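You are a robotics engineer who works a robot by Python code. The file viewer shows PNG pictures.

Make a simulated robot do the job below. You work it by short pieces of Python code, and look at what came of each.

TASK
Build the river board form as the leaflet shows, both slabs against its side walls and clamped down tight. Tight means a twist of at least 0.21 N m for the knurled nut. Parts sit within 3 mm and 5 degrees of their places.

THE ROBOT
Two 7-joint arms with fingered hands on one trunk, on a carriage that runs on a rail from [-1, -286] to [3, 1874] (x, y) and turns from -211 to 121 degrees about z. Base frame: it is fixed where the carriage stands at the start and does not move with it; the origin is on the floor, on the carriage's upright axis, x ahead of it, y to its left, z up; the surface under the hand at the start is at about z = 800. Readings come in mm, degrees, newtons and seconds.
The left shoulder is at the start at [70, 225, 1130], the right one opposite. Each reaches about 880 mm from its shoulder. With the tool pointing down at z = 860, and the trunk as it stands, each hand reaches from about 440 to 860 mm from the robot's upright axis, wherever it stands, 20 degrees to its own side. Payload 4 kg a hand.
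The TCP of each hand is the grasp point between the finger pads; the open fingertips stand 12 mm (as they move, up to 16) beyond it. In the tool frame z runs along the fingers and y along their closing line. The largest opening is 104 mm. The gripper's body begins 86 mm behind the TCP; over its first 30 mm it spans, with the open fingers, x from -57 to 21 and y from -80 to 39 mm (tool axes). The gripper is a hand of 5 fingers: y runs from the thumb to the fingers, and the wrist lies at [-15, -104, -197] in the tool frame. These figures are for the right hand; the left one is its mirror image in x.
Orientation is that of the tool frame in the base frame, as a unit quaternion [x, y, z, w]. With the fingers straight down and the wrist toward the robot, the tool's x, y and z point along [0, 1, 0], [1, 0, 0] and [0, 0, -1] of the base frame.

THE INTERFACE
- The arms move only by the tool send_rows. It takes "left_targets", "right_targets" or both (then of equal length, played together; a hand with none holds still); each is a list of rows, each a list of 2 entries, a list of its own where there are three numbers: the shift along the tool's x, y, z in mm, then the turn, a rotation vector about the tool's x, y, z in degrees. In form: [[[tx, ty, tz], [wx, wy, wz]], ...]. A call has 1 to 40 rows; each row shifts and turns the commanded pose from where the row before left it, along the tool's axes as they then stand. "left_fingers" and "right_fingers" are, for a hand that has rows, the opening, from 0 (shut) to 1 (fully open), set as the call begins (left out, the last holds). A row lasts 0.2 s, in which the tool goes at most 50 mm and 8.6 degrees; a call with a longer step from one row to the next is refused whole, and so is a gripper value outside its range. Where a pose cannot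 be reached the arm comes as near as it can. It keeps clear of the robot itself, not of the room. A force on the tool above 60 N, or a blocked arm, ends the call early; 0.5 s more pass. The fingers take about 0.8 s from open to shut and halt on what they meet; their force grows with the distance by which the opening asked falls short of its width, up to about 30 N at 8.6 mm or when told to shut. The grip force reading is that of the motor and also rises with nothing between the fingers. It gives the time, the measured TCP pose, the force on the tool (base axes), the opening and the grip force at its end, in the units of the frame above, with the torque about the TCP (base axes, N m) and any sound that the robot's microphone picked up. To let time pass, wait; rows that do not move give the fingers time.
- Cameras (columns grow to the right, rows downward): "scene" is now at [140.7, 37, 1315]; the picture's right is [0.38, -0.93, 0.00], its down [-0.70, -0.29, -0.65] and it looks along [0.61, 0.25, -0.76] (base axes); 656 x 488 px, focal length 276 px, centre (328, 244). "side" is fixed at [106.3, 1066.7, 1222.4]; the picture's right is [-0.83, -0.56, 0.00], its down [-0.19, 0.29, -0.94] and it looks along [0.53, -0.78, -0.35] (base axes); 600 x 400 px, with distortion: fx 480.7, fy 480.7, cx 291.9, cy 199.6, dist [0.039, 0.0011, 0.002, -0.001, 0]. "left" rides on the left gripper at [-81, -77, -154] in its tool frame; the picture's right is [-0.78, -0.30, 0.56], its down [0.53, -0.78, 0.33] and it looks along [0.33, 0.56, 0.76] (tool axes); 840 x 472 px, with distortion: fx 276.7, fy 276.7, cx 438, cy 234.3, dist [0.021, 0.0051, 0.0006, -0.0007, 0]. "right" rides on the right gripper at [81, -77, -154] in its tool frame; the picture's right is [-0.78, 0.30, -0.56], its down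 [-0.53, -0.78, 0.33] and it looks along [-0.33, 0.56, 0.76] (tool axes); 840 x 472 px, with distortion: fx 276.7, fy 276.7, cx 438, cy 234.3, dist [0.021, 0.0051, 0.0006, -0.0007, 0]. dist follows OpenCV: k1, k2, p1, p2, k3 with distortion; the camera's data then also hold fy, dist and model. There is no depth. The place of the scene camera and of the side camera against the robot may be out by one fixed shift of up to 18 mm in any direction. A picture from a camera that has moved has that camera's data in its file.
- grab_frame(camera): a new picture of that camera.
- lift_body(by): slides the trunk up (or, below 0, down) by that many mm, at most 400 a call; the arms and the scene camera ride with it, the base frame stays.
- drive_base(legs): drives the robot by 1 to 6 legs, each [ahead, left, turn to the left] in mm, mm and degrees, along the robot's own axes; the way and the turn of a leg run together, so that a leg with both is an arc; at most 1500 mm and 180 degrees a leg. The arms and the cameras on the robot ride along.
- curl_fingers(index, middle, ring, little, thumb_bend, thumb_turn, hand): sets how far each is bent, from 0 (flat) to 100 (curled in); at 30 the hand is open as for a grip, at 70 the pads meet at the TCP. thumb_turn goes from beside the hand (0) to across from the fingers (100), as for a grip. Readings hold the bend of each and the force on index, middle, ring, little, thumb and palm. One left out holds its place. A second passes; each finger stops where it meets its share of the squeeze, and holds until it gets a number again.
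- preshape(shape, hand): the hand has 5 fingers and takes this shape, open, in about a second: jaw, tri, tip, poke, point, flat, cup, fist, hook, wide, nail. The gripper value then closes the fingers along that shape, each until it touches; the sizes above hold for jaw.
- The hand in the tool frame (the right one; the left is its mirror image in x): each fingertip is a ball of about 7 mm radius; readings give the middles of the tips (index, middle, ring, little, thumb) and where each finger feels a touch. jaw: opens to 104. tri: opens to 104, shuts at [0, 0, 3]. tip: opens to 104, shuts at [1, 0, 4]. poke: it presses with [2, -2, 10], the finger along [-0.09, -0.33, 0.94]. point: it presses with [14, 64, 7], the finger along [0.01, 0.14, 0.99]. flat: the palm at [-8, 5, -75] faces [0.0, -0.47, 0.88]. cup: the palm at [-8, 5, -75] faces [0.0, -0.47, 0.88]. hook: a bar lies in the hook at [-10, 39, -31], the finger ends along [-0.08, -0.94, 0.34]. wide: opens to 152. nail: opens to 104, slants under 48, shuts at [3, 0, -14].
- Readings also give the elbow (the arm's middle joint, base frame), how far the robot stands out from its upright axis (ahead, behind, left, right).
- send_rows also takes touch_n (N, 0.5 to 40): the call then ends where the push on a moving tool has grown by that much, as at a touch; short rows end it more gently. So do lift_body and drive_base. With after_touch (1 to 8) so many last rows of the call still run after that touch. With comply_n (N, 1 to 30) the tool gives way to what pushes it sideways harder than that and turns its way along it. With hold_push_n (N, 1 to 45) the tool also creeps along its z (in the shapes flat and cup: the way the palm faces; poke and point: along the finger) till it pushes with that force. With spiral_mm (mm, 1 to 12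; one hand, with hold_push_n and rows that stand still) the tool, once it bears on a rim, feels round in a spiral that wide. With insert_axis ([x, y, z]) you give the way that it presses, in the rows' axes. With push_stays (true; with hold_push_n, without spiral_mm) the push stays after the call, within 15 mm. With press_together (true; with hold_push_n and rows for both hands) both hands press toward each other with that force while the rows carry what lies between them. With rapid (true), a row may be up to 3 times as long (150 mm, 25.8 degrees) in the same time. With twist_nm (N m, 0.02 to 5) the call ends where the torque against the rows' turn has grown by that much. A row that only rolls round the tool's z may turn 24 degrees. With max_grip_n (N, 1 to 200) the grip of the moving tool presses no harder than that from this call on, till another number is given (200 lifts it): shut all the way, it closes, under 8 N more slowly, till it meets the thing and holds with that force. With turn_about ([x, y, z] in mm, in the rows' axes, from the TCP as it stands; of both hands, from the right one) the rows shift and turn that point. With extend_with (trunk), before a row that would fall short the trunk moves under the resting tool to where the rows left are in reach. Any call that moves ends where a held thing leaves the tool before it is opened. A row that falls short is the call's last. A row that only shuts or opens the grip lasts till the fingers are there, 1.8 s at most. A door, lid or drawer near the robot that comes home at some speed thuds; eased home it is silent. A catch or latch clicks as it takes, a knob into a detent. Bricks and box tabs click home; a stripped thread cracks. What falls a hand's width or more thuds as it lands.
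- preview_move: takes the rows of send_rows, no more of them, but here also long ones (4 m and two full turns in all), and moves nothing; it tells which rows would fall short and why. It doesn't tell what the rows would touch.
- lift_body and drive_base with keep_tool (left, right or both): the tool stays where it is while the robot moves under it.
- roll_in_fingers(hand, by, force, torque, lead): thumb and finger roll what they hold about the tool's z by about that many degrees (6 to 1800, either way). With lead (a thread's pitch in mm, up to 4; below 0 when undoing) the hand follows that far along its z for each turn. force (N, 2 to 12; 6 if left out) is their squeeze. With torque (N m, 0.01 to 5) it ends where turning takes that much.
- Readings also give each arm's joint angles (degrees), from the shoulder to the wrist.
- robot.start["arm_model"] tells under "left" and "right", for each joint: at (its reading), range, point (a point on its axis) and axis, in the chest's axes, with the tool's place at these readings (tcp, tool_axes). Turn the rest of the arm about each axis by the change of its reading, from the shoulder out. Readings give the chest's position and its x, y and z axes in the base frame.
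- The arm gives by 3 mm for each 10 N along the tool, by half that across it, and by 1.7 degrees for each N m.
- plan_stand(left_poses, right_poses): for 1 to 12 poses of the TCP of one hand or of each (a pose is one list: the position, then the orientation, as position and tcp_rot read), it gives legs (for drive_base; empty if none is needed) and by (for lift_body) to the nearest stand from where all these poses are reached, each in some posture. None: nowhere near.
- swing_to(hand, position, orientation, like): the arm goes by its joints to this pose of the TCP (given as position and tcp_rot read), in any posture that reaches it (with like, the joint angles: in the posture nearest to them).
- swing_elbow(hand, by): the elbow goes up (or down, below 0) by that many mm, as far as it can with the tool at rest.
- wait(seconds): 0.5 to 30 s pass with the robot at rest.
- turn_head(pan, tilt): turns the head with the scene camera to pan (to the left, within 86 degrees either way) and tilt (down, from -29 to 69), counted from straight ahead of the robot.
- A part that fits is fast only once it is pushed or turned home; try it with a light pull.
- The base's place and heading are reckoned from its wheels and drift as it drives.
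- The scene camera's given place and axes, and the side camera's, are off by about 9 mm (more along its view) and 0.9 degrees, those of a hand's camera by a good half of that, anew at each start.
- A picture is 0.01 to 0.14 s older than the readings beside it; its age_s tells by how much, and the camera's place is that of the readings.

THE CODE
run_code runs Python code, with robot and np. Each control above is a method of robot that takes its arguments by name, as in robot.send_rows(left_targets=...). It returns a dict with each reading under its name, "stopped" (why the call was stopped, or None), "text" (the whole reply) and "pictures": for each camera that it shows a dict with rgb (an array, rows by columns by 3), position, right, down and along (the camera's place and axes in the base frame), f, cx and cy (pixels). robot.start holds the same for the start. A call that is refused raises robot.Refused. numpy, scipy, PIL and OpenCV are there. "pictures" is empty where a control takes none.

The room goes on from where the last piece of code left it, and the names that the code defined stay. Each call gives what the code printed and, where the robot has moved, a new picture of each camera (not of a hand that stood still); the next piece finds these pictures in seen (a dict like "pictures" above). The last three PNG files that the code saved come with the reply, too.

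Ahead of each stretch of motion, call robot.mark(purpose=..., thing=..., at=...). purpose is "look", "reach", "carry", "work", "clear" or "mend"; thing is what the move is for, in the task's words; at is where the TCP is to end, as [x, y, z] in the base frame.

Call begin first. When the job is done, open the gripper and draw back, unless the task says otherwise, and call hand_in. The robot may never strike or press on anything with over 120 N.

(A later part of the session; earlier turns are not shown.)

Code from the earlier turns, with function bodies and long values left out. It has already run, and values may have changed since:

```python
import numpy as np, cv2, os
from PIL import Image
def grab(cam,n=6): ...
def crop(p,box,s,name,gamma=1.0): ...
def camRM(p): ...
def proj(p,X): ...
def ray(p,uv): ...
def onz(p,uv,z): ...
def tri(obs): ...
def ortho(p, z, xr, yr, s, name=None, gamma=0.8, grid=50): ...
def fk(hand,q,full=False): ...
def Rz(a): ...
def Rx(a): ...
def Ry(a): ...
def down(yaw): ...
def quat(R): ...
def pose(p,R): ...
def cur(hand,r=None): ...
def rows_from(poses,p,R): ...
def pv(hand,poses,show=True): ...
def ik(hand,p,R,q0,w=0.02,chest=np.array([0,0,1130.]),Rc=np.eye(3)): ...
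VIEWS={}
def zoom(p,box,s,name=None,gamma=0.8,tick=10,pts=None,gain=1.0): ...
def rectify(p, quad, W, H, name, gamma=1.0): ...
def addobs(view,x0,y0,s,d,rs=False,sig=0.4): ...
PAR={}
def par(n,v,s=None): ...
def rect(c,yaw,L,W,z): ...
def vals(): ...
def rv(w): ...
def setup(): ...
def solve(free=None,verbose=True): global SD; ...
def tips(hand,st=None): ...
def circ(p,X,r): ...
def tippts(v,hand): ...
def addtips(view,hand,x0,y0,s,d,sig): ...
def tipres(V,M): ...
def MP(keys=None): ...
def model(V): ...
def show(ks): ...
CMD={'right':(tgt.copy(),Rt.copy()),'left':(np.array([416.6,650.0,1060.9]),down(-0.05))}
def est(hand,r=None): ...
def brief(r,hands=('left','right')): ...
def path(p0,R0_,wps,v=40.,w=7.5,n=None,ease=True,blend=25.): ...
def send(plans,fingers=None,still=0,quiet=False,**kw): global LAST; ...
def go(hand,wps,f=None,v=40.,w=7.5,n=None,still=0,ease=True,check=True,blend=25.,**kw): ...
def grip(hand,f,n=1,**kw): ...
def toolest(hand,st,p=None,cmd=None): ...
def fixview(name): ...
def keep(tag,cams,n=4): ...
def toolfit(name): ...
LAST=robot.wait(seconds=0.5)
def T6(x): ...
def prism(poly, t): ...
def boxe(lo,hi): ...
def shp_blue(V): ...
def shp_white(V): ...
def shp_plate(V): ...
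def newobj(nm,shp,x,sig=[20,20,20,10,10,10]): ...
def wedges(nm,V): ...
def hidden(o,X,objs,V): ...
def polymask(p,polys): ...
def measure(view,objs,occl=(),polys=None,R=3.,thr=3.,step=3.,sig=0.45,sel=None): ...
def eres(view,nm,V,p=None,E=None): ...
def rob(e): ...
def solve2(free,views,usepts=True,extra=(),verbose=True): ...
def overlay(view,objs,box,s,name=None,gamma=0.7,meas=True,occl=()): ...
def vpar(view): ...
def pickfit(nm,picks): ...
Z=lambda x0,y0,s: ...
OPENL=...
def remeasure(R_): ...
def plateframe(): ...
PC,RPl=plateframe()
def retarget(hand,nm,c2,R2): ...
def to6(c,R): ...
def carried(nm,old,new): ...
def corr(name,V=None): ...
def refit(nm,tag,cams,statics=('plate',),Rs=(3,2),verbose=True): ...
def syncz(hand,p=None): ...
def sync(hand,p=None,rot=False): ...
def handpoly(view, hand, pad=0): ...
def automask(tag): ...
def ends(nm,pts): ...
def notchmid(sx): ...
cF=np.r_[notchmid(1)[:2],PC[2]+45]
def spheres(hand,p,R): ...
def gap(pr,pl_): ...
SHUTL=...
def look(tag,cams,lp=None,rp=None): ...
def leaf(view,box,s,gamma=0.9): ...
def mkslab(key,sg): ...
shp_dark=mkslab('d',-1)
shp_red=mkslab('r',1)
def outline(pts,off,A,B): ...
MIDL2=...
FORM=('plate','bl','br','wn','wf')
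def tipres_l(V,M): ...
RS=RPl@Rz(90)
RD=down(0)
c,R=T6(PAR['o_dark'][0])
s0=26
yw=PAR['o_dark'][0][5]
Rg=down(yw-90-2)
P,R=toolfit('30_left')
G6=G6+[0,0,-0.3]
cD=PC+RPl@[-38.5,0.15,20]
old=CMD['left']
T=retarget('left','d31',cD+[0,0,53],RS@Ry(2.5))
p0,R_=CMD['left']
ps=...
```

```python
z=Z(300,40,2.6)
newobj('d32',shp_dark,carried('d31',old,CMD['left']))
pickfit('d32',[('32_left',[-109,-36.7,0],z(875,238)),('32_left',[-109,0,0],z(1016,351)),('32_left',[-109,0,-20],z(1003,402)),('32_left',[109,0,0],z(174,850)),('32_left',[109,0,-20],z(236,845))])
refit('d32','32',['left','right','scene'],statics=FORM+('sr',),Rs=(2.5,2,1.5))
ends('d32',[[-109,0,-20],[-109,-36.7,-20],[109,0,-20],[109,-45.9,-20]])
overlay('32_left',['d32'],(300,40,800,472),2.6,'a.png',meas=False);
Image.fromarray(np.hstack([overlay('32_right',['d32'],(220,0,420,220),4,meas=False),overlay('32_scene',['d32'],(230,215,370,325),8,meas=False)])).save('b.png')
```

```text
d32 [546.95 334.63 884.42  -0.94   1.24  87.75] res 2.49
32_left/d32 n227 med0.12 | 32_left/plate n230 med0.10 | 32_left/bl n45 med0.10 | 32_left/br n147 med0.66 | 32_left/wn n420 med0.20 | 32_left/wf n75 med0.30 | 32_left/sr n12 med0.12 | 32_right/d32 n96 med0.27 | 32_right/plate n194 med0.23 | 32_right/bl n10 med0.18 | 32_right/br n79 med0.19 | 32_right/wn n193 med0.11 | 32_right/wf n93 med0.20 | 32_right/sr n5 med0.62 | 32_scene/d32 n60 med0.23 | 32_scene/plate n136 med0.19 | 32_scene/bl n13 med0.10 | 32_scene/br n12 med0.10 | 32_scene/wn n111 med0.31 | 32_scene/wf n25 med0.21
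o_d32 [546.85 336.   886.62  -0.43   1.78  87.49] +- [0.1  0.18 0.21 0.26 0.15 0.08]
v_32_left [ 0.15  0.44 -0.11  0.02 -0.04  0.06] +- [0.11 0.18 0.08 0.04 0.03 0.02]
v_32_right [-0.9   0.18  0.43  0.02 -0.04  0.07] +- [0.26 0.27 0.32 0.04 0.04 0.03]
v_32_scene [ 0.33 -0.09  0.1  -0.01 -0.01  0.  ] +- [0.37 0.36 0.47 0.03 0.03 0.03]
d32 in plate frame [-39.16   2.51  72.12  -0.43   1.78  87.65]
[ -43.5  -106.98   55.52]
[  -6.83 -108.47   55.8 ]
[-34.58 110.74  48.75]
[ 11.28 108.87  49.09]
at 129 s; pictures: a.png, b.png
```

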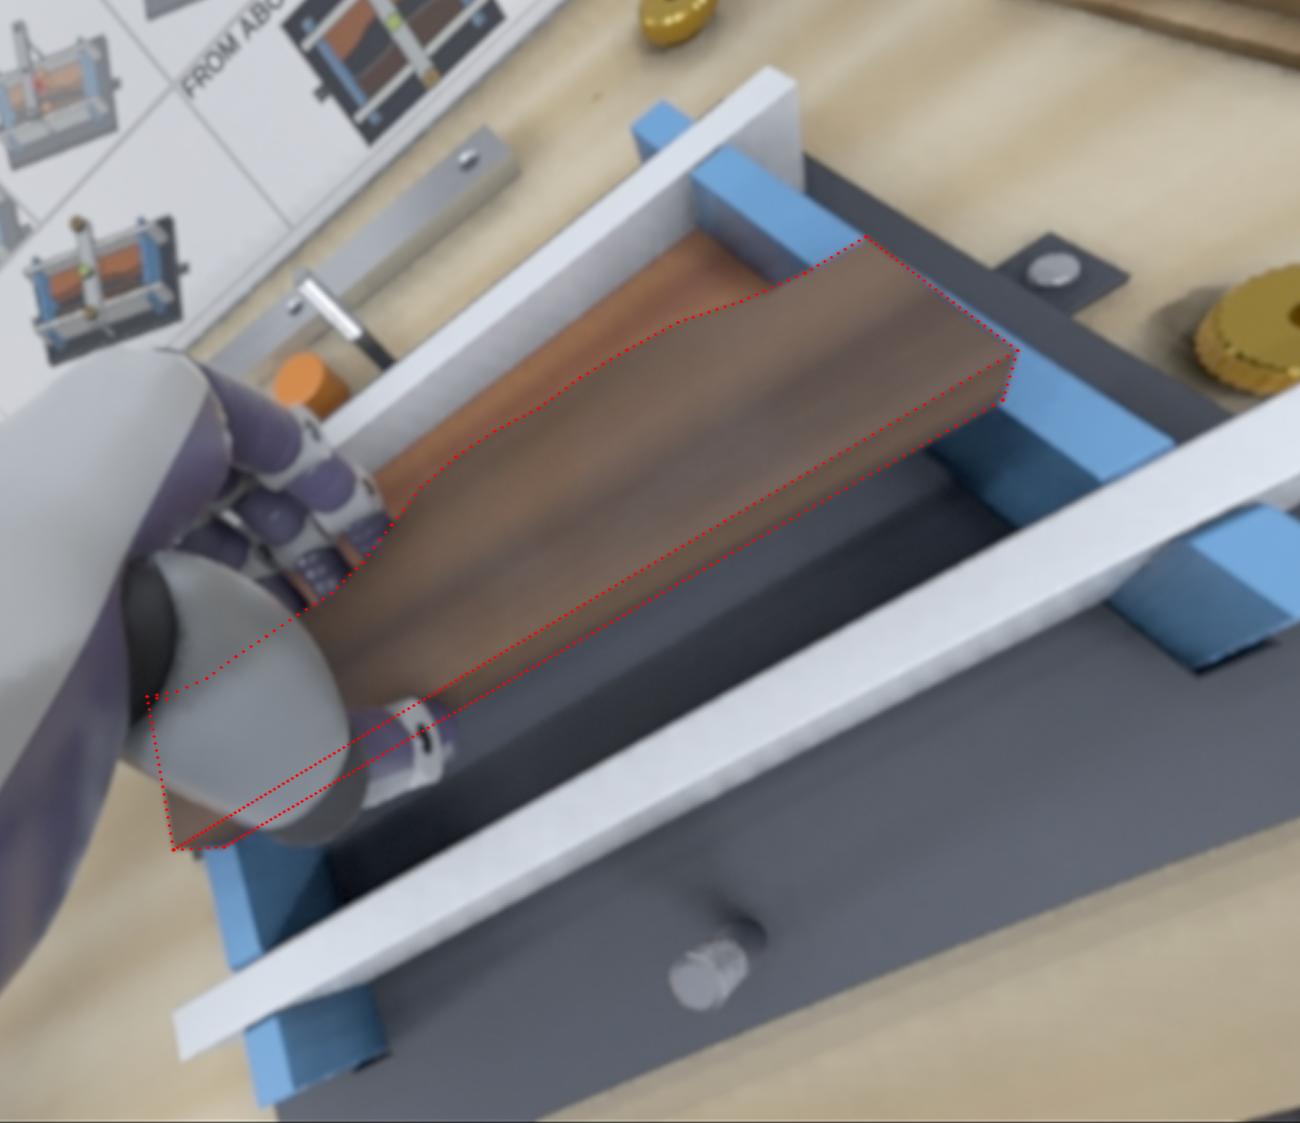

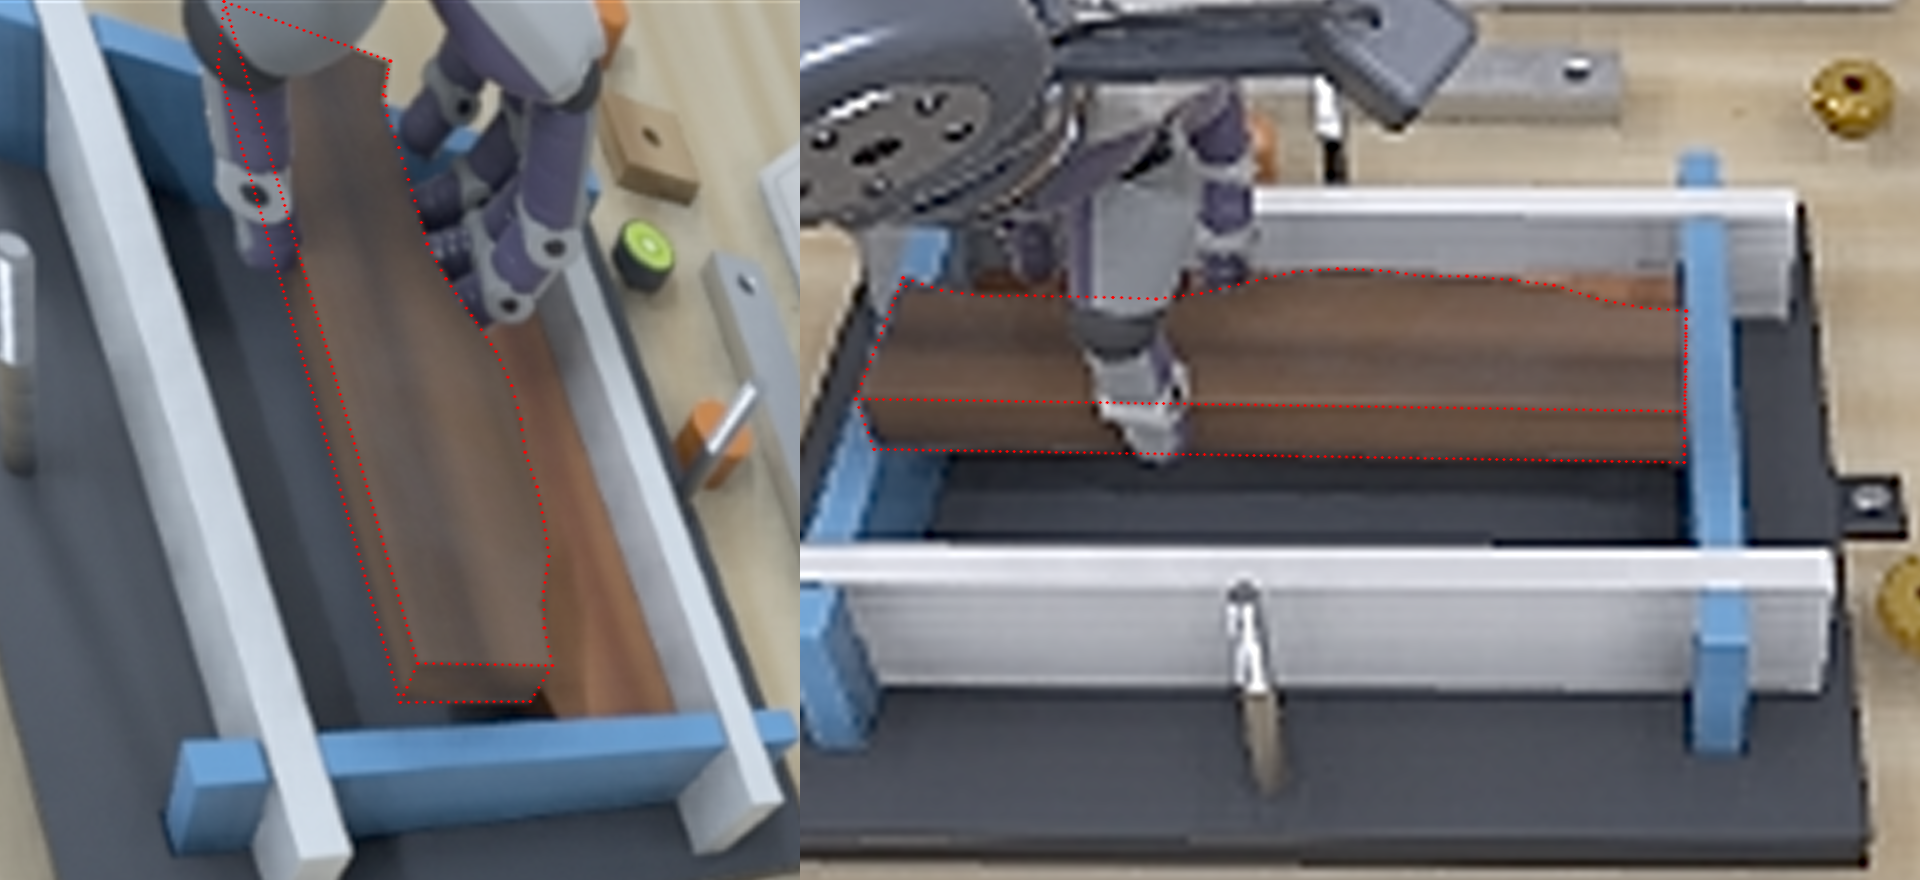

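```python
old=CMD['left']; cD=PC+RPl@[-39.0,0.2,20]; RDk=RS@Rz(-0.15)@Ry(0.3)
ps=[retarget('left','d32',cD+[0,0,h],RDk) for h in[50,48.5,46,42,37,32,27,22,17,12,8,5,2.5,0,-2.5]]
send({'left':ps},touch_n=4)
look('33',['left','right','scene','side'],lp=MIDL2)
P,_,_=toolest('left',LAST,VIEWS['33_left']); print(P)
x=PAR['o_d32'][0].copy(); newobj('d33',shp_dark,np.r_[cD[:2],x[2]+P[2]-old[0][2]+0.5,0,0,89.7])
refit('d33','33',['left','right','scene'],statics=FORM+('sr',),Rs=(3,2))
ends('d33',[[-109,0,-20],[-109,-36.7,-20],[109,0,-20],[109,-45.9,-20]])
overlay('33_left',['d33','sr'],(300,40,800,472),2.6,'a.png',meas=False,occl=FORM);
overlay('33_right',['d33','sr'],(220,0,420,220),5,'b.png',meas=False,occl=FORM);
```

```text
t 132.1 stopped: None | chest [-0.4, 253.2, 1127.7]
left pos [567.5 359.4 832.3] fk [567.18 359.88 832.64] cmd [567.87 359.5  829.55] rot err [-0.03 -0.28 -0.07] 
   F [0.7, 0.3, 2.9] T [0.05, 0.02, -0.03] w 28.8 grip 30.1 ff [15.5, 10.5, 5.5, 0.0, 30.7, 0.0] q [57.5, 35.9, -67.0, 108.8, 33.7, -82.0, 62.6]
   left_touch : [[-6.8, 22.1, 4.0], [10.2, 16.6, 4.2], [27.9, 16.1, -0.2], None, [0.5, -21.9, 2.8]]
   left joints allow a turn about the tool's z of : [210.0, -120.0]
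[568.25 359.19 832.31]
33_left/d33 n144 med0.08 | 33_left/plate n250 med0.18 | 33_left/bl n43 med0.31 | 33_left/br n214 med0.63 | 33_left/wn n502 med0.19 | 33_left/wf n151 med0.40 | 33_left/sr n76 med0.41 | 33_right/d33 n31 med0.05 | 33_right/plate n181 med0.20 | 33_right/bl n5 med0.12 | 33_right/br n76 med0.20 | 33_right/wn n141 med0.12 | 33_right/wf n104 med0.21 | 33_right/sr n18 med0.28 | 33_scene/plate n124 med0.22 | 33_scene/bl n5 med0.09 | 33_scene/br n15 med0.18 | 33_scene/wn n73 med0.10 | 33_scene/wf n12 med0.12
o_d33 [546.85 333.3  833.7   -1.12  -0.01  90.18] +- [0.36 1.32 1.01 0.86 0.78 0.32]
v_33_left [ 0.14  0.31  0.2  -0.01  0.03  0.11] +- [0.06 0.11 0.05 0.03 0.02 0.01]
v_33_right [-0.6   0.1   0.4   0.03 -0.02  0.03] +- [0.27 0.29 0.35 0.05 0.05 0.04]
v_33_scene [ 0.04 -0.12  0.07 -0.02 -0.    0.01] +- [0.38 0.36 0.52 0.03 0.03 0.03]
d33 in plate frame [-39.16  -0.2   19.2   -1.12  -0.01  90.34]
[ -38.11 -109.19   -0.82]
[  -1.42 -108.97   -0.1 ]
[-39.43 108.81  -0.77]
[  6.46 109.08   0.12]
at 132 s; pictures: scene, left, side, a.png, b.png
```

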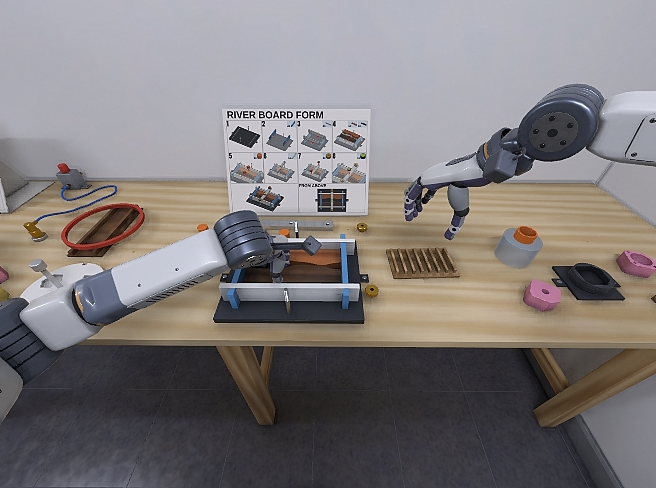

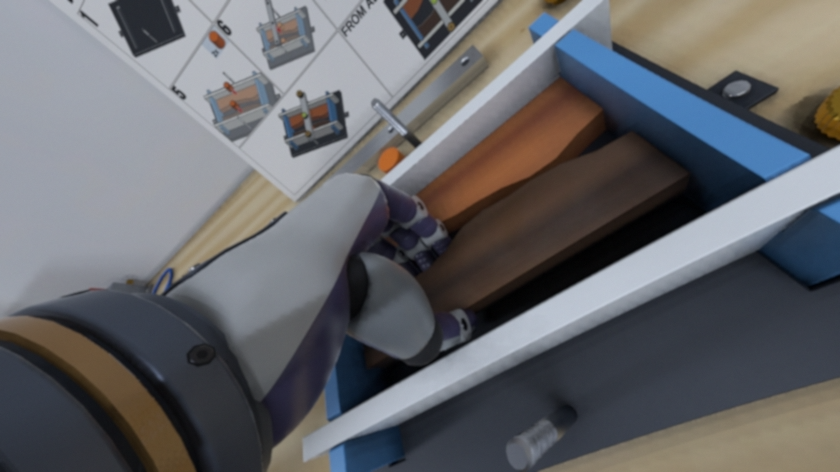

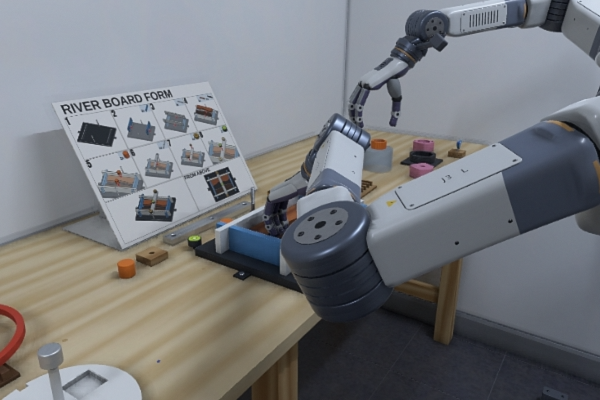

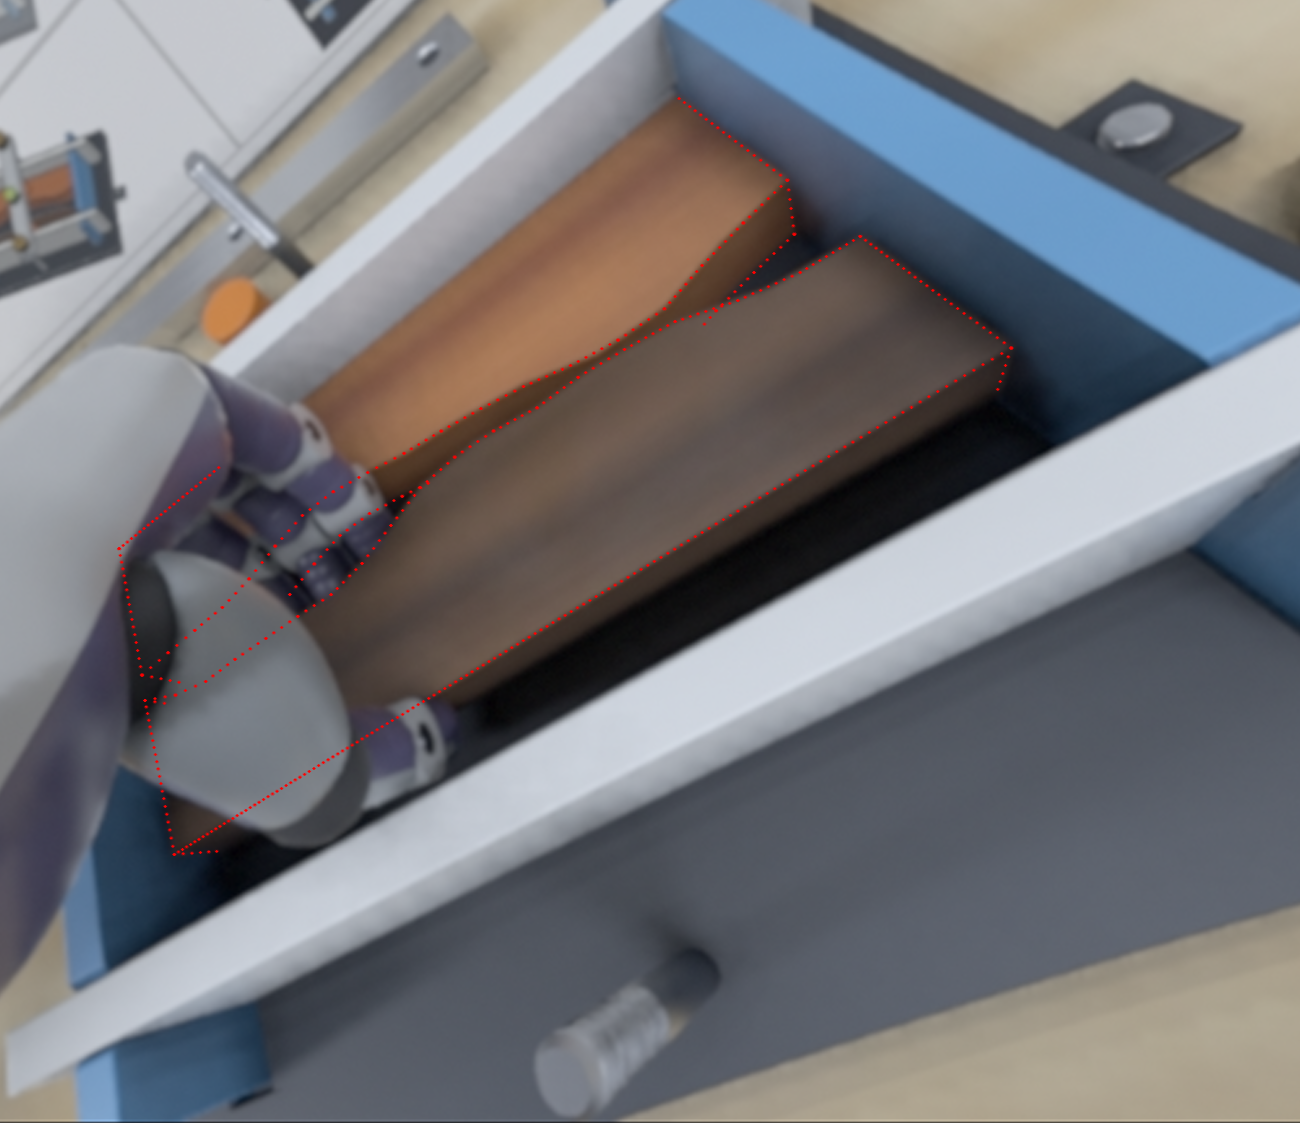

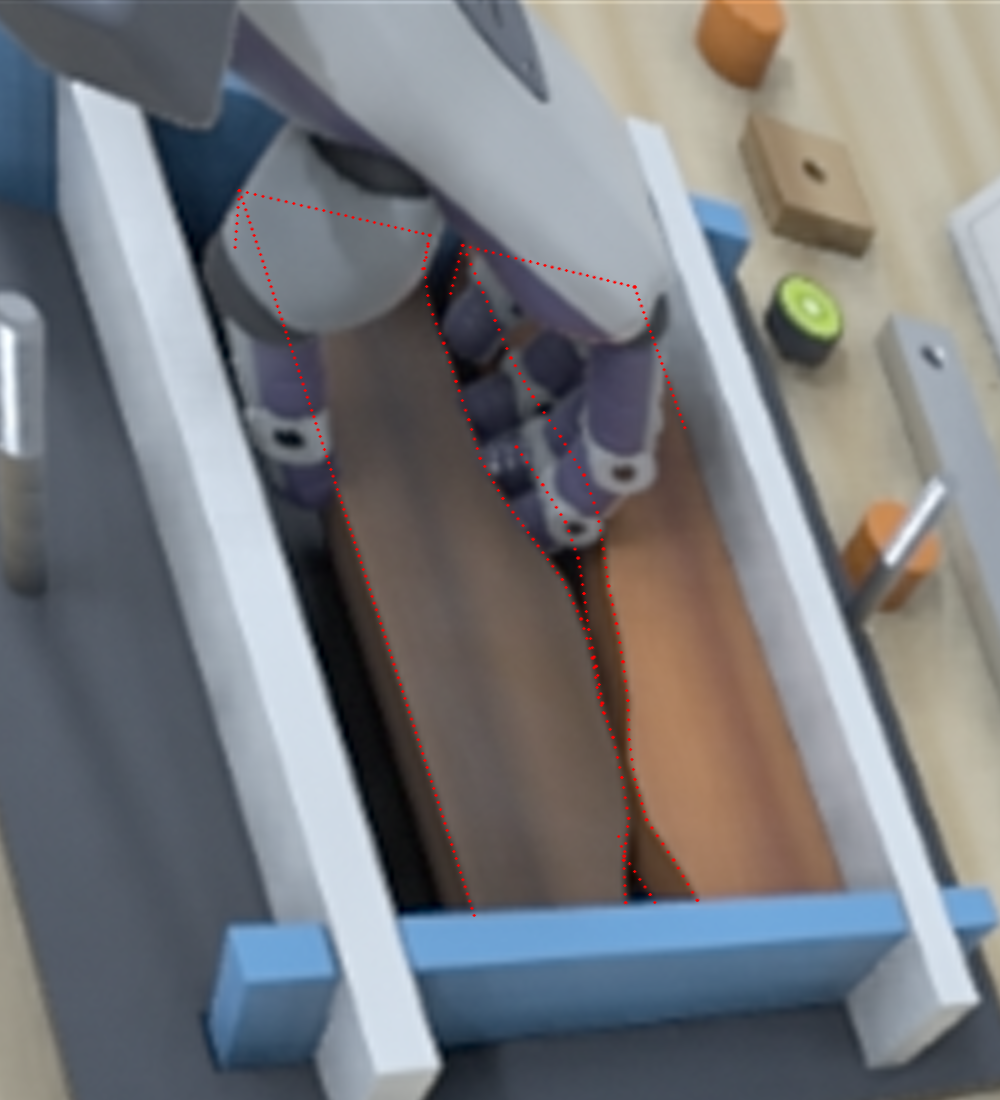

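```python
p0,R_=CMD['left']; c,R=T6(PAR['o_d33'][0])
robot.mark(purpose='work',thing='dark slab',at=[554,338,846.])
send({'left':[(p0+[0,0,z],R_) for z in(1.5,2.5,2.5,7,15,24)]},{'left':45/104},quiet=True)
D0=np.array([c[0]+36,c[1]+5,849.5])
go('left',[(D0+[0,0,2],RD),(D0,RD)],f=4/104,n=4,still=2,quiet=True)
send({'left':[(D0-[0,0,d],RD) for d in(1.5,3,4.5,6,7.5)]},touch_n=3)
if LAST['stopped']:
    syncz('left'); p0,R_=CMD['left']
    ps=[(p0,R_)]*2+[(p0-RPl@[d,0,0],R_) for d in(3,8,13,18,23,27,30,32)]
    send({'left':ps},hold_push_n=6); print(LAST['left_fingertips'])
look('34',['left','right','scene','side'],lp=SHUTL); P,_,_=toolest('left',LAST,VIEWS['34_left']); print(P)
newobj('d34',shp_dark,to6(PC+RPl@[-64.5,0.2,19.7],RS),[8,2,.3,.2,.1,2])
refit('d34','34',['left','right','scene'],statics=FORM+('sr',),Rs=(4,3,2))
ends('d34',[[-109,0,0],[109,0,0]])
overlay('34_left',['d34','sr'],(300,40,800,472),2.6,'a.png',meas=False,occl=FORM);
overlay('34_right',['d34','sr'],(220,0,420,220),5,'b.png',meas=False,occl=FORM);
```

```text
t 137.2 stopped: stopped in row 5 (left hand): the force on the tool changed by as much as was asked; the commanded pose now lies on the row's line, as far along as the tool got | chest [-0.2, 253.3, 1127.5]
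left pos [583.7 338.1 846.9] fk [582.53 338.64 847.49] cmd [582.85 338.3  842.  ] rot err [-0.24  0.24  0.  ] 
   F [0.4, 0.3, 0.1] T [0.0, 0.02, 0.02] w 3.9 grip 0.1 ff [0.2, 0.0, 0.1, 0.0, 0.0, 0.0] q [60.0, 30.4, -66.6, 104.7, 33.2, -86.4, 63.7]
   left joints allow a turn about the tool's z of : [210.0, -120.0]
   stopped in row 5 (left hand) : the force on the tool changed by as much as was asked; the commanded pose now lies on the row's line, as far along as the tool got
t 139.6 stopped: None | chest [-0.4, 253.1, 1127.6]
left pos [553.1 336.8 846.4] fk [551.59 337.24 846.93] cmd [550.85 338.39 847.16] rot err [-0.49 -0.16  0.  ] 
   F [2.4, 0.0, 6.3] T [-0.03, 0.06, -0.06] w 4.2 grip 0.0 ff [1.1, 0.4, 0.0, 0.0, 4.3, 0.0] q [57.9, 32.1, -66.6, 111.3, 31.7, -89.3, 66.8]
   left_touch : [[-9.7, 9.7, 12.3], [6.8, 6.8, 11.6], None, None, [-2.8, -13.0, 11.4]]
   left joints allow a turn about the tool's z of : [220.0, -110.0]
[[-6.5, 8.6, 4.4], [11.1, 8.9, 3.8], [26.9, 10.1, 0.2], [42.5, 12.0, -11.9], [-0.1, -9.8, 2.9]]
[553.01 336.51 846.35]
34_left/d34 n24 med0.56 | 34_left/plate n283 med0.28 | 34_left/bl n13 med0.33 | 34_left/br n214 med0.41 | 34_left/wn n435 med1.10 | 34_left/wf n133 med0.56 | 34_left/sr n83 med0.65 | 34_right/d34 n5 med0.57 | 34_right/plate n183 med0.23 | 34_right/bl n5 med0.15 | 34_right/br n80 med0.21 | 34_right/wn n123 med0.49 | 34_right/wf n105 med0.40 | 34_right/sr n26 med0.39 | 34_scene/d34 n1 med0.81 | 34_scene/plate n121 med0.25 | 34_scene/bl n3 med0.19 | 34_scene/br n10 med0.17 | 34_scene/wn n95 med0.36 | 34_scene/wf n5 med0.38 | 34_scene/sr n1 med0.01
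o_d34 [522.35 334.45 834.34  -0.03  -0.02  88.07] +- [0.85 0.43 0.28 0.2  0.1  0.77]
v_34_left [ 1.54  0.69  2.32 -0.03  0.46  0.12] +- [0.09 0.13 0.09 0.04 0.03 0.02]
v_34_right [0.64 0.03 0.78 0.03 0.03 0.04] +- [0.28 0.29 0.37 0.05 0.05 0.04]
v_34_scene [ 0.04 -0.14  0.66 -0.03 -0.01  0.02] +- [0.39 0.37 0.54 0.03 0.03 0.03]
d34 in plate frame [-63.66   0.88  19.84  -0.03  -0.02  88.23]
[ -67.02 -108.07   19.8 ]
[-60.31 109.83  19.88]
at 140 s; pictures: scene, left, side, a.png, b.png
```

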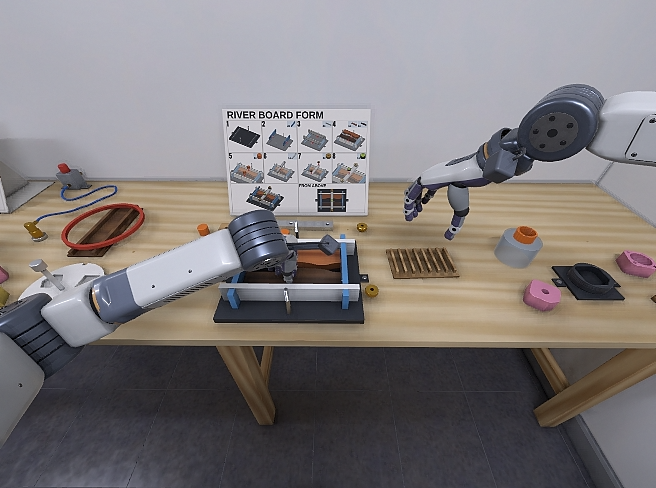

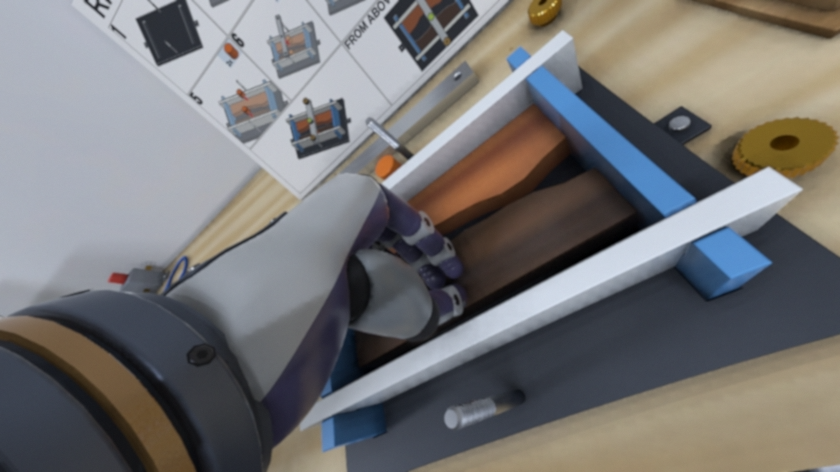

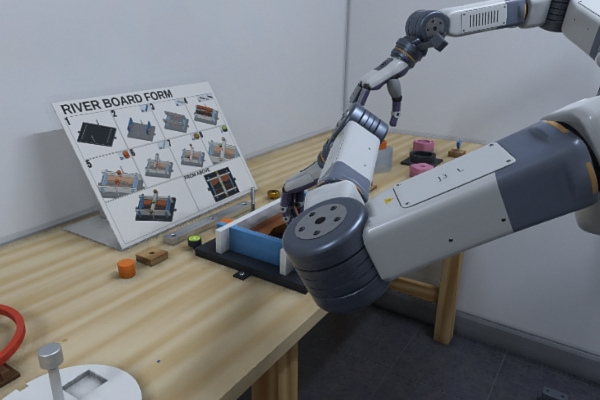

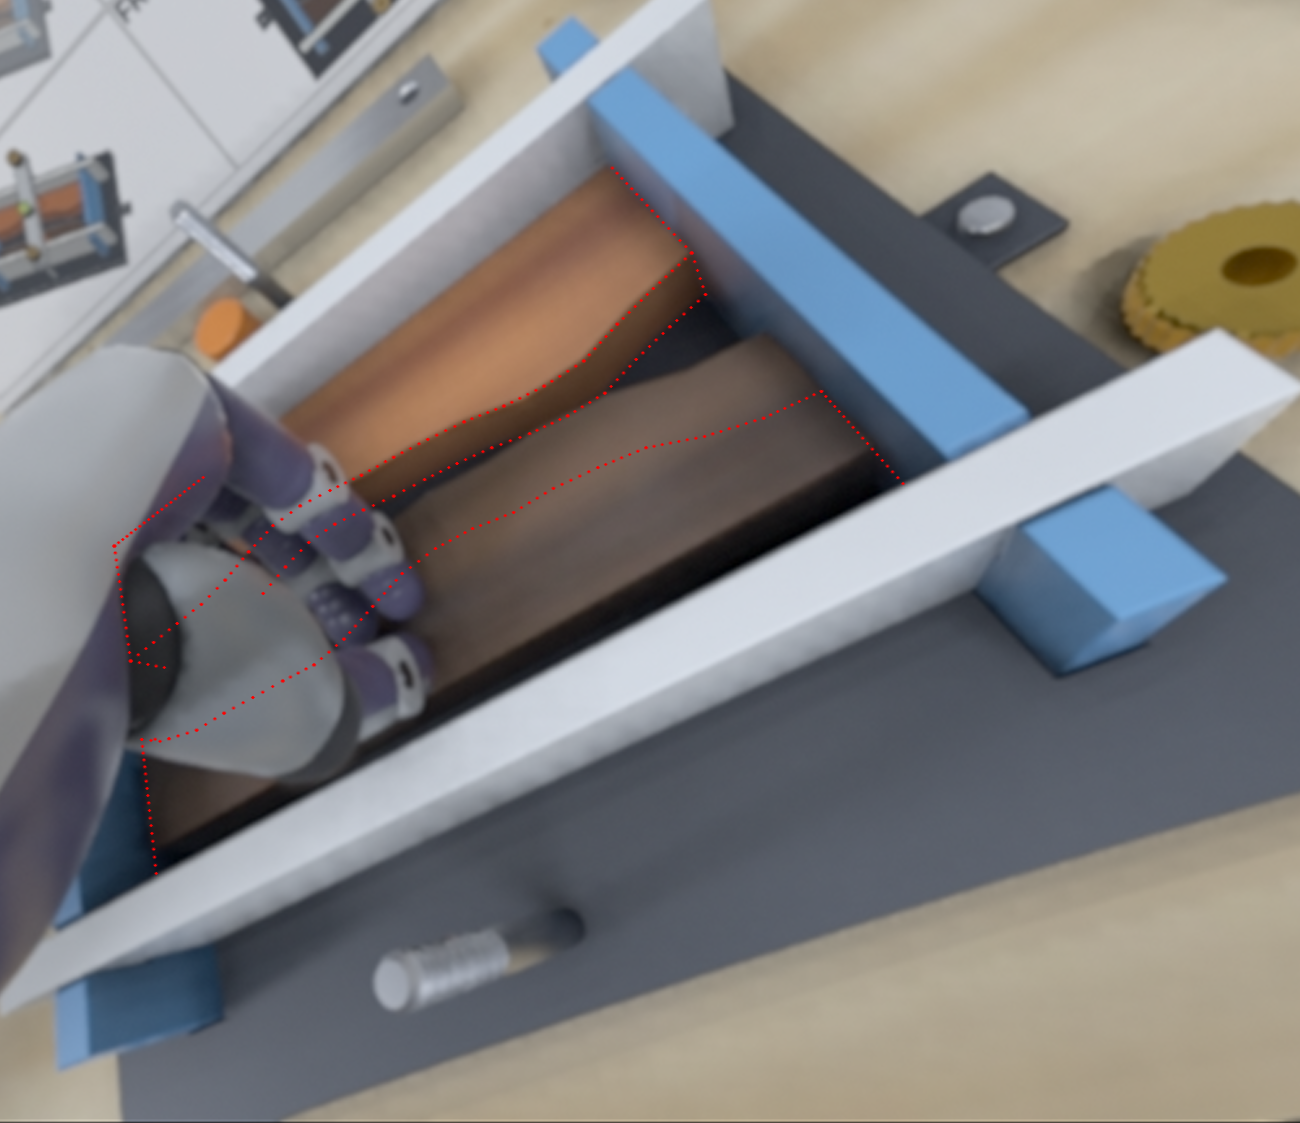

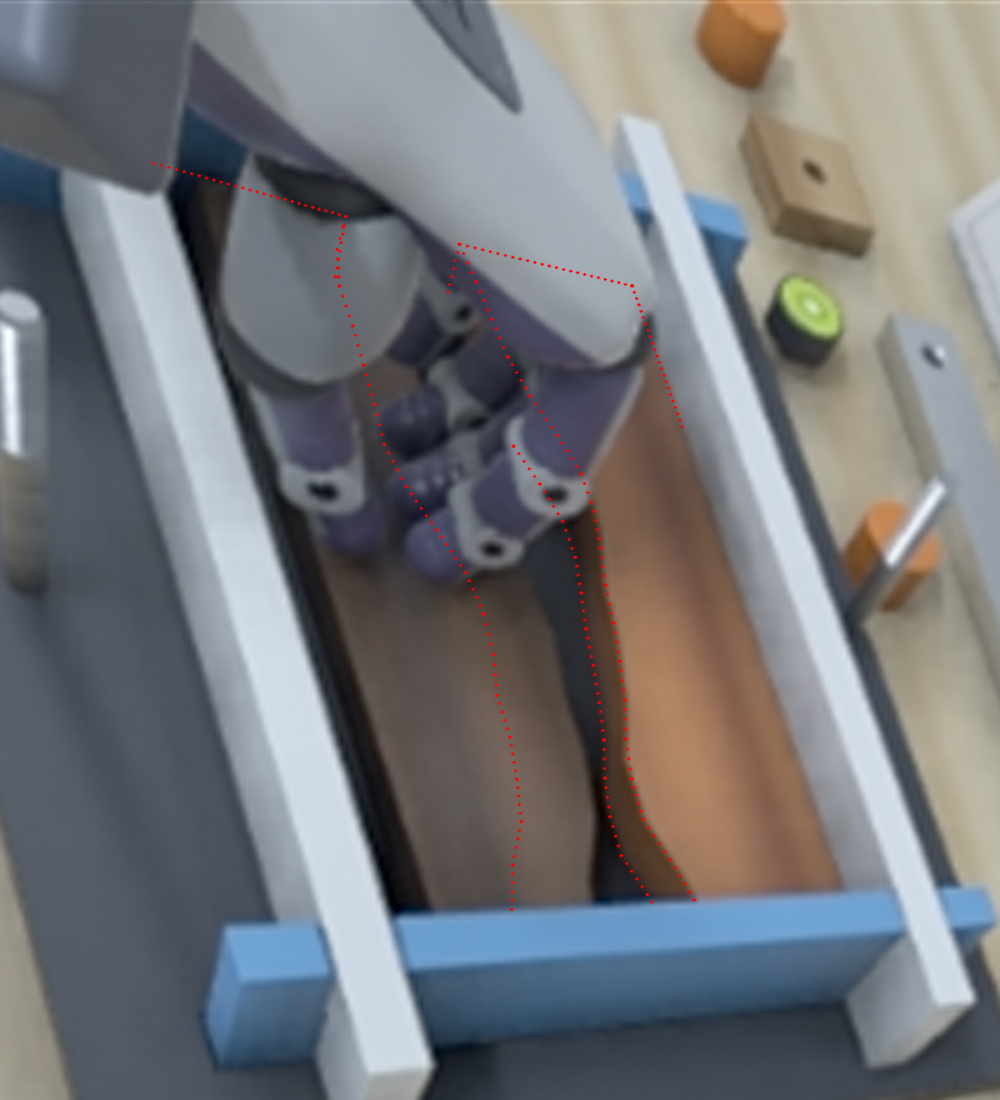

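```python
z=Z(300,40,2.6)
for k in('v_34_left','v_34_right','v_34_scene'): PAR[k][0]=np.zeros(6)
newobj('d34',shp_dark,to6(PC+RPl@[-50,0.2,19.7],RS),[15,2,.3,.2,.1,2])
pickfit('d34',[('34_left',[-109,-36.7,0],z(765,333)),('34_left',[-109,0,0],z(868,452)),('34_left',[109,0,0],z(157,853))])
def loosen():
    for nm,sg in(('bl',[1.5,1,.5,1,.1,.5]),('br',[1.5,1,.5,1,.1,.5]),('wn',[1.5,1,.7,1.5,.3,.5]),('wf',[1.5,1,.7,1.5,.3,.5]),('sr',[1.5,1,.3,.2,.1,.7])):
        PAR['o_'+nm][1]=PAR['o_'+nm][0].copy(); PAR['o_'+nm][2]=np.array(sg,float)
loosen()
for R_ in((4,3),(2,1.5)): refit(['d34','sr','bl','br','wn','wf'],'34',['left','right','scene','side'],Rs=R_,verbose=R_[0]==2)
ends('d34',[[-109,0,0],[109,0,0]])
overlay('34_left',['d34','sr']+list(FORM),(300,40,800,472),2.6,'a.png',meas=False);
```

```text
d34 [537.15 333.44 833.39  -0.04   0.13  90.3 ] res 1.99
d34 in plate frame [-49.33  -0.68  19.89  -0.18   0.04  90.68]
sr in plate frame [65.15 -0.66 19.86 -0.34  0.09 90.12]
bl in plate frame [ -0.14 115.97  44.76   0.27  -0.    -0.01]
br in plate frame [  -0.89 -116.11   45.3    -0.67    0.05   -0.01]
wn in plate frame [-72.22   0.64  46.31   2.26   0.   -90.03]
wf in plate frame [69.81 -0.07 45.12 -3.55 -0.06 89.96]
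34_left/d34 n141 med0.22 | 34_left/sr n118 med0.19 | 34_left/bl n25 med0.15 | 34_left/br n207 med0.15 | 34_left/wn n435 med0.20 | 34_left/wf n133 med0.18 | 34_left/plate n274 med0.10 | 34_right/d34 n48 med0.06 | 34_right/sr n58 med0.10 | 34_right/bl n6 med0.15 | 34_right/br n77 med0.14 | 34_right/wn n121 med0.12 | 34_right/wf n101 med0.13 | 34_right/plate n182 med0.26 | 34_scene/bl n3 med0.06 | 34_scene/br n13 med0.20 | 34_scene/wn n94 med0.18 | 34_scene/wf n5 med0.18 | 34_scene/plate n122 med0.22 | 34_side/sr n12 med0.19 | 34_side/bl n27 med0.19 | 34_side/wf n44 med0.13
o_d34 [536.79 332.96 834.34  -0.27   0.05  90.42] +- [0.14 0.24 0.26 0.18 0.1  0.09]
o_sr [651.21 332.54 834.3   -0.28   0.08  89.88] +- [0.27 0.25 0.26 0.18 0.1  0.17]
o_bl [586.25 449.37 859.26   0.25  -0.01  -0.19] +- [0.3  0.33 0.24 0.79 0.1  0.26]
o_br [584.75 217.24 859.72  -0.49   0.02  -0.17] +- [0.09 0.09 0.19 0.51 0.08 0.05]
o_wn [513.79 334.23 860.79   2.26  -0.01 -90.19] +- [0.12 0.24 0.35 0.08 0.17 0.05]
o_wf [655.84 333.1  859.6   -3.54  -0.06  89.79] +- [0.35 0.24 0.32 0.53 0.13 0.14]
v_34_left [-0.34 -0.14 -0.01  0.07 -0.02  0.05] +- [0.15 0.2  0.16 0.04 0.04 0.02]
v_34_right [-0.95  0.06  0.44  0.04 -0.01 -0.02] +- [0.29 0.31 0.4  0.05 0.05 0.04]
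v_34_scene [ 0.05 -0.15  0.35 -0.02 -0.    0.01] +- [0.39 0.36 0.55 0.03 0.03 0.03]
d34 in plate frame [-49.21  -0.57  19.84  -0.27   0.05  90.58]
sr in plate frame [65.2  -0.65 19.8  -0.28  0.08 90.04]
bl in plate frame [ -0.1  115.99  44.76   0.25  -0.01  -0.02]
br in plate frame [  -0.92 -116.15   45.23   -0.49    0.02    0.  ]
wn in plate frame [-72.23   0.64  46.29   2.26  -0.01 -90.02]
wf in plate frame [69.83 -0.08 45.11 -3.54 -0.06 89.95]
[ -48.1  -109.56   19.93]
[-50.33 108.43  19.75]
at 140 s; pictures: a.png
```

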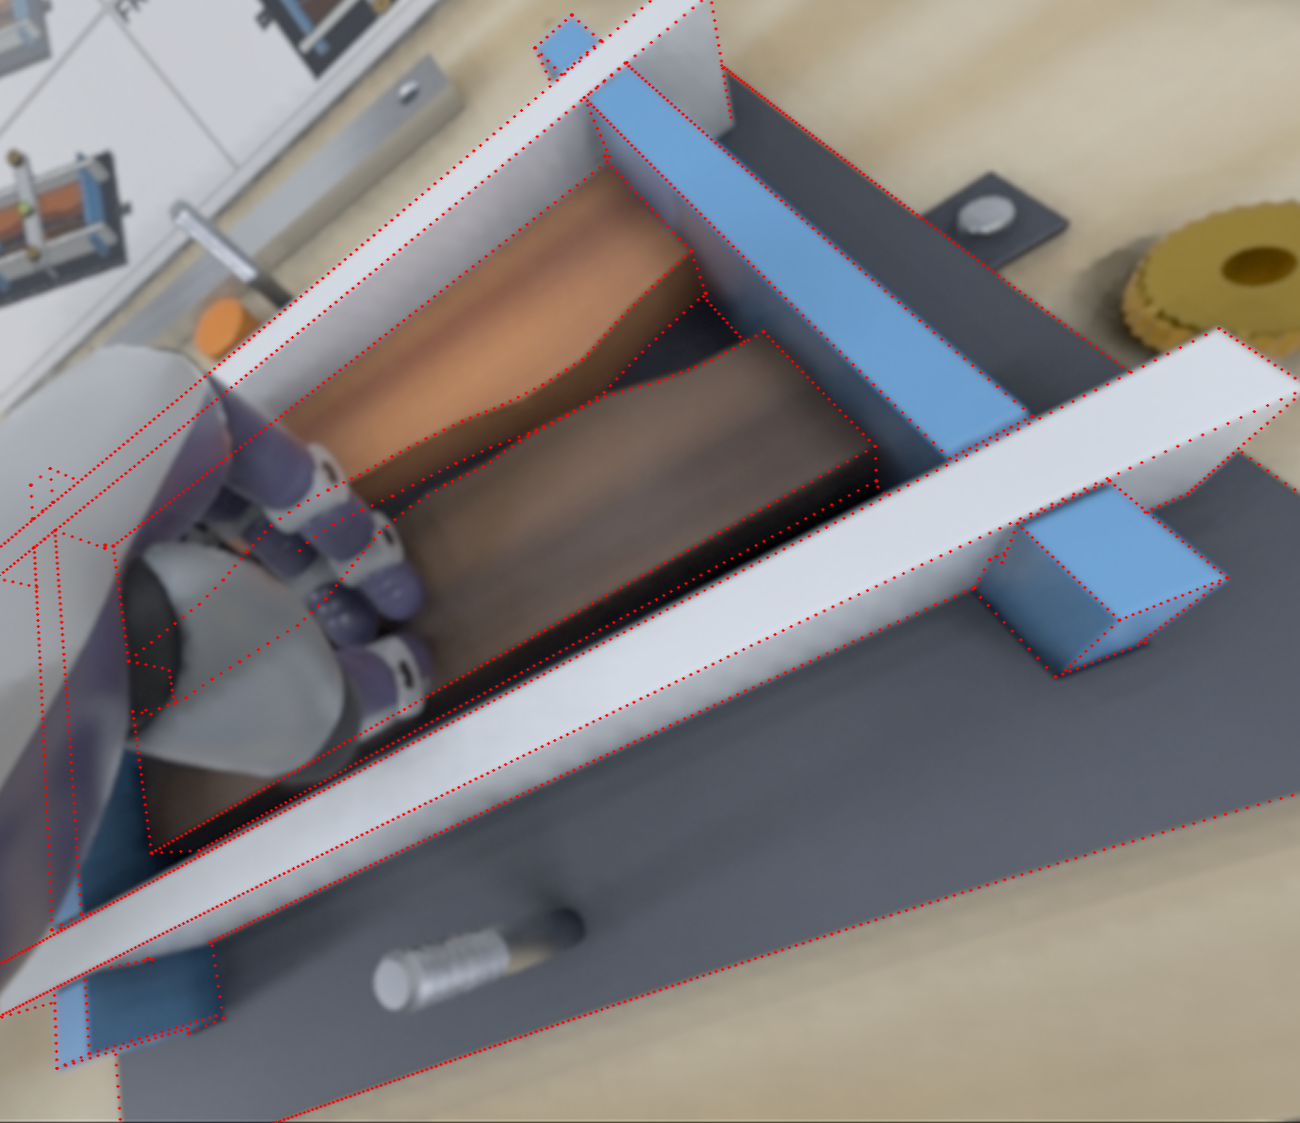

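```python
p0,R_=CMD['left']; CMD['left']=(np.array([552.0,337.0,843.6]),R_); p0=CMD['left'][0]
robot.mark(purpose='mend',thing='dark slab',at=[535,339,830.])
send({'left':[(p0+d,R_) for d in([1.5,0,5],[4,1,16],[6,2,28],[7,2,33])]},quiet=True)
LAST=robot.curl_fingers(index=42,middle=42,ring=42,little=32,thumb_turn=0,thumb_bend=30,hand='left'); brief(LAST,['left']); print(LAST['left_fingertips'],LAST['left_bend'])
look('35',['left','right','scene','side'],lp=OPENL); print(sync('left',VIEWS['35_left']))
newobj('d35',shp_dark,PAR['o_d34'][0],[2,2,.3,.2,.1,1]); loosen()
refit(['d35','sr','bl','br','wn','wf'],'35',['left','right','scene','side'],Rs=(2.5,2,1.5),verbose=False)
```

```text
t 142.1 stopped: None | chest [-0.0, 253.3, 1127.6]
left pos [559.1 339.  876. ] fk [557.89 340.08 877.11] cmd [559.  339.  876.6] rot err [ 0.   -0.16  0.  ] 
   F [0.0, 0.4, 0.0] T [0.0, 0.03, 0.01] w 98.0 grip 0.1 ff [0.0, 0.0, 0.0, 0.1, 0.1, 0.0] q [60.8, 31.6, -64.5, 111.3, 34.7, -92.3, 65.1]
   left_mean force : [0.1, 0.16, 0.37]
   right_mean force : [0.02, -0.04, -0.02]
[[-6.1, 43.1, 4.9], [10.8, 42.7, 3.7], [27.6, 44.5, 0.1], [41.7, 50.6, -15.8], [-49.4, -60.2, -7.8]] [42.0, 42.0, 42.0, 38.0, 33.0, 65.0]
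[558.76 339.23 876.38]
d35 in plate frame [-49.49  -1.15  20.14  -0.46   0.06  90.6 ]
sr in plate frame [65.43  0.24 19.76 -0.39  0.08 90.07]
bl in plate frame [  0.13 116.05  44.79   0.16  -0.01  -0.07]
br in plate frame [  -0.88 -116.09   45.26   -1.03    0.01    0.02]
wn in plate frame [-72.01   0.49  45.61   2.17  -0.21 -90.02]
wf in plate frame [69.76 -0.01 45.41 -3.39 -0.06 89.94]
at 142 s; pictures: scene, left, side
```

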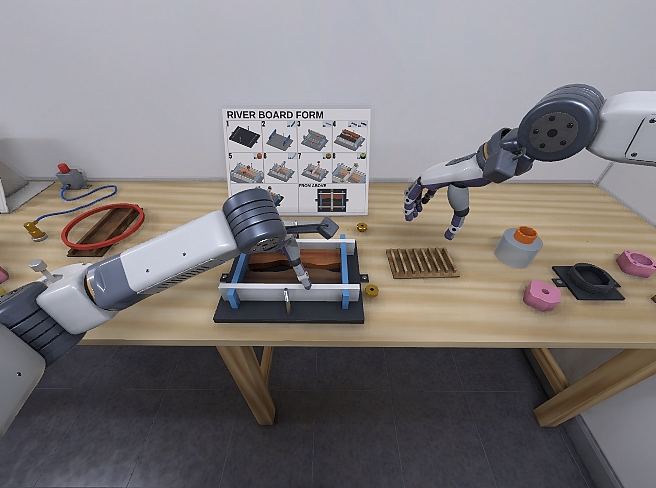

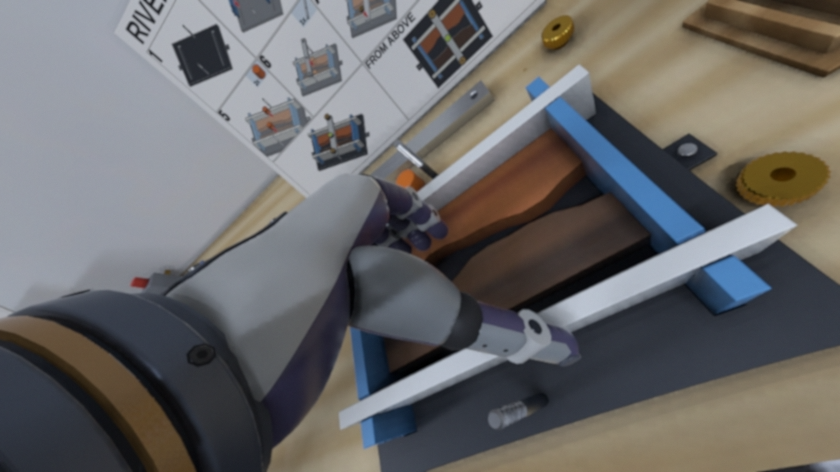

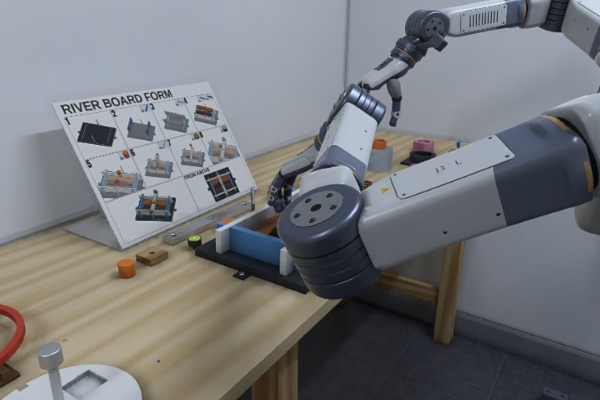

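```python
import inspect
import PIL.Image as I
for c in ('scene','side','left','right'):
    r=robot.grab_frame(camera=c)
    g=r['pictures'][c]['rgb']
    globals()['im_'+c]=g
print({k:v for k,v in r.items() if k.startswith('left')})
def up(a,s): return cv2.resize(a,None,fx=s,fy=s,interpolation=cv2.INTER_CUBIC)
I.fromarray(up(im_scene,2)).save('a.png'); I.fromarray(up(im_left,1.6)).save('b.png'); I.fromarray(up(im_right,1.6)).save('c.png')
```

```text
{}
at 142 s; pictures: a.png, b.png, c.png
```

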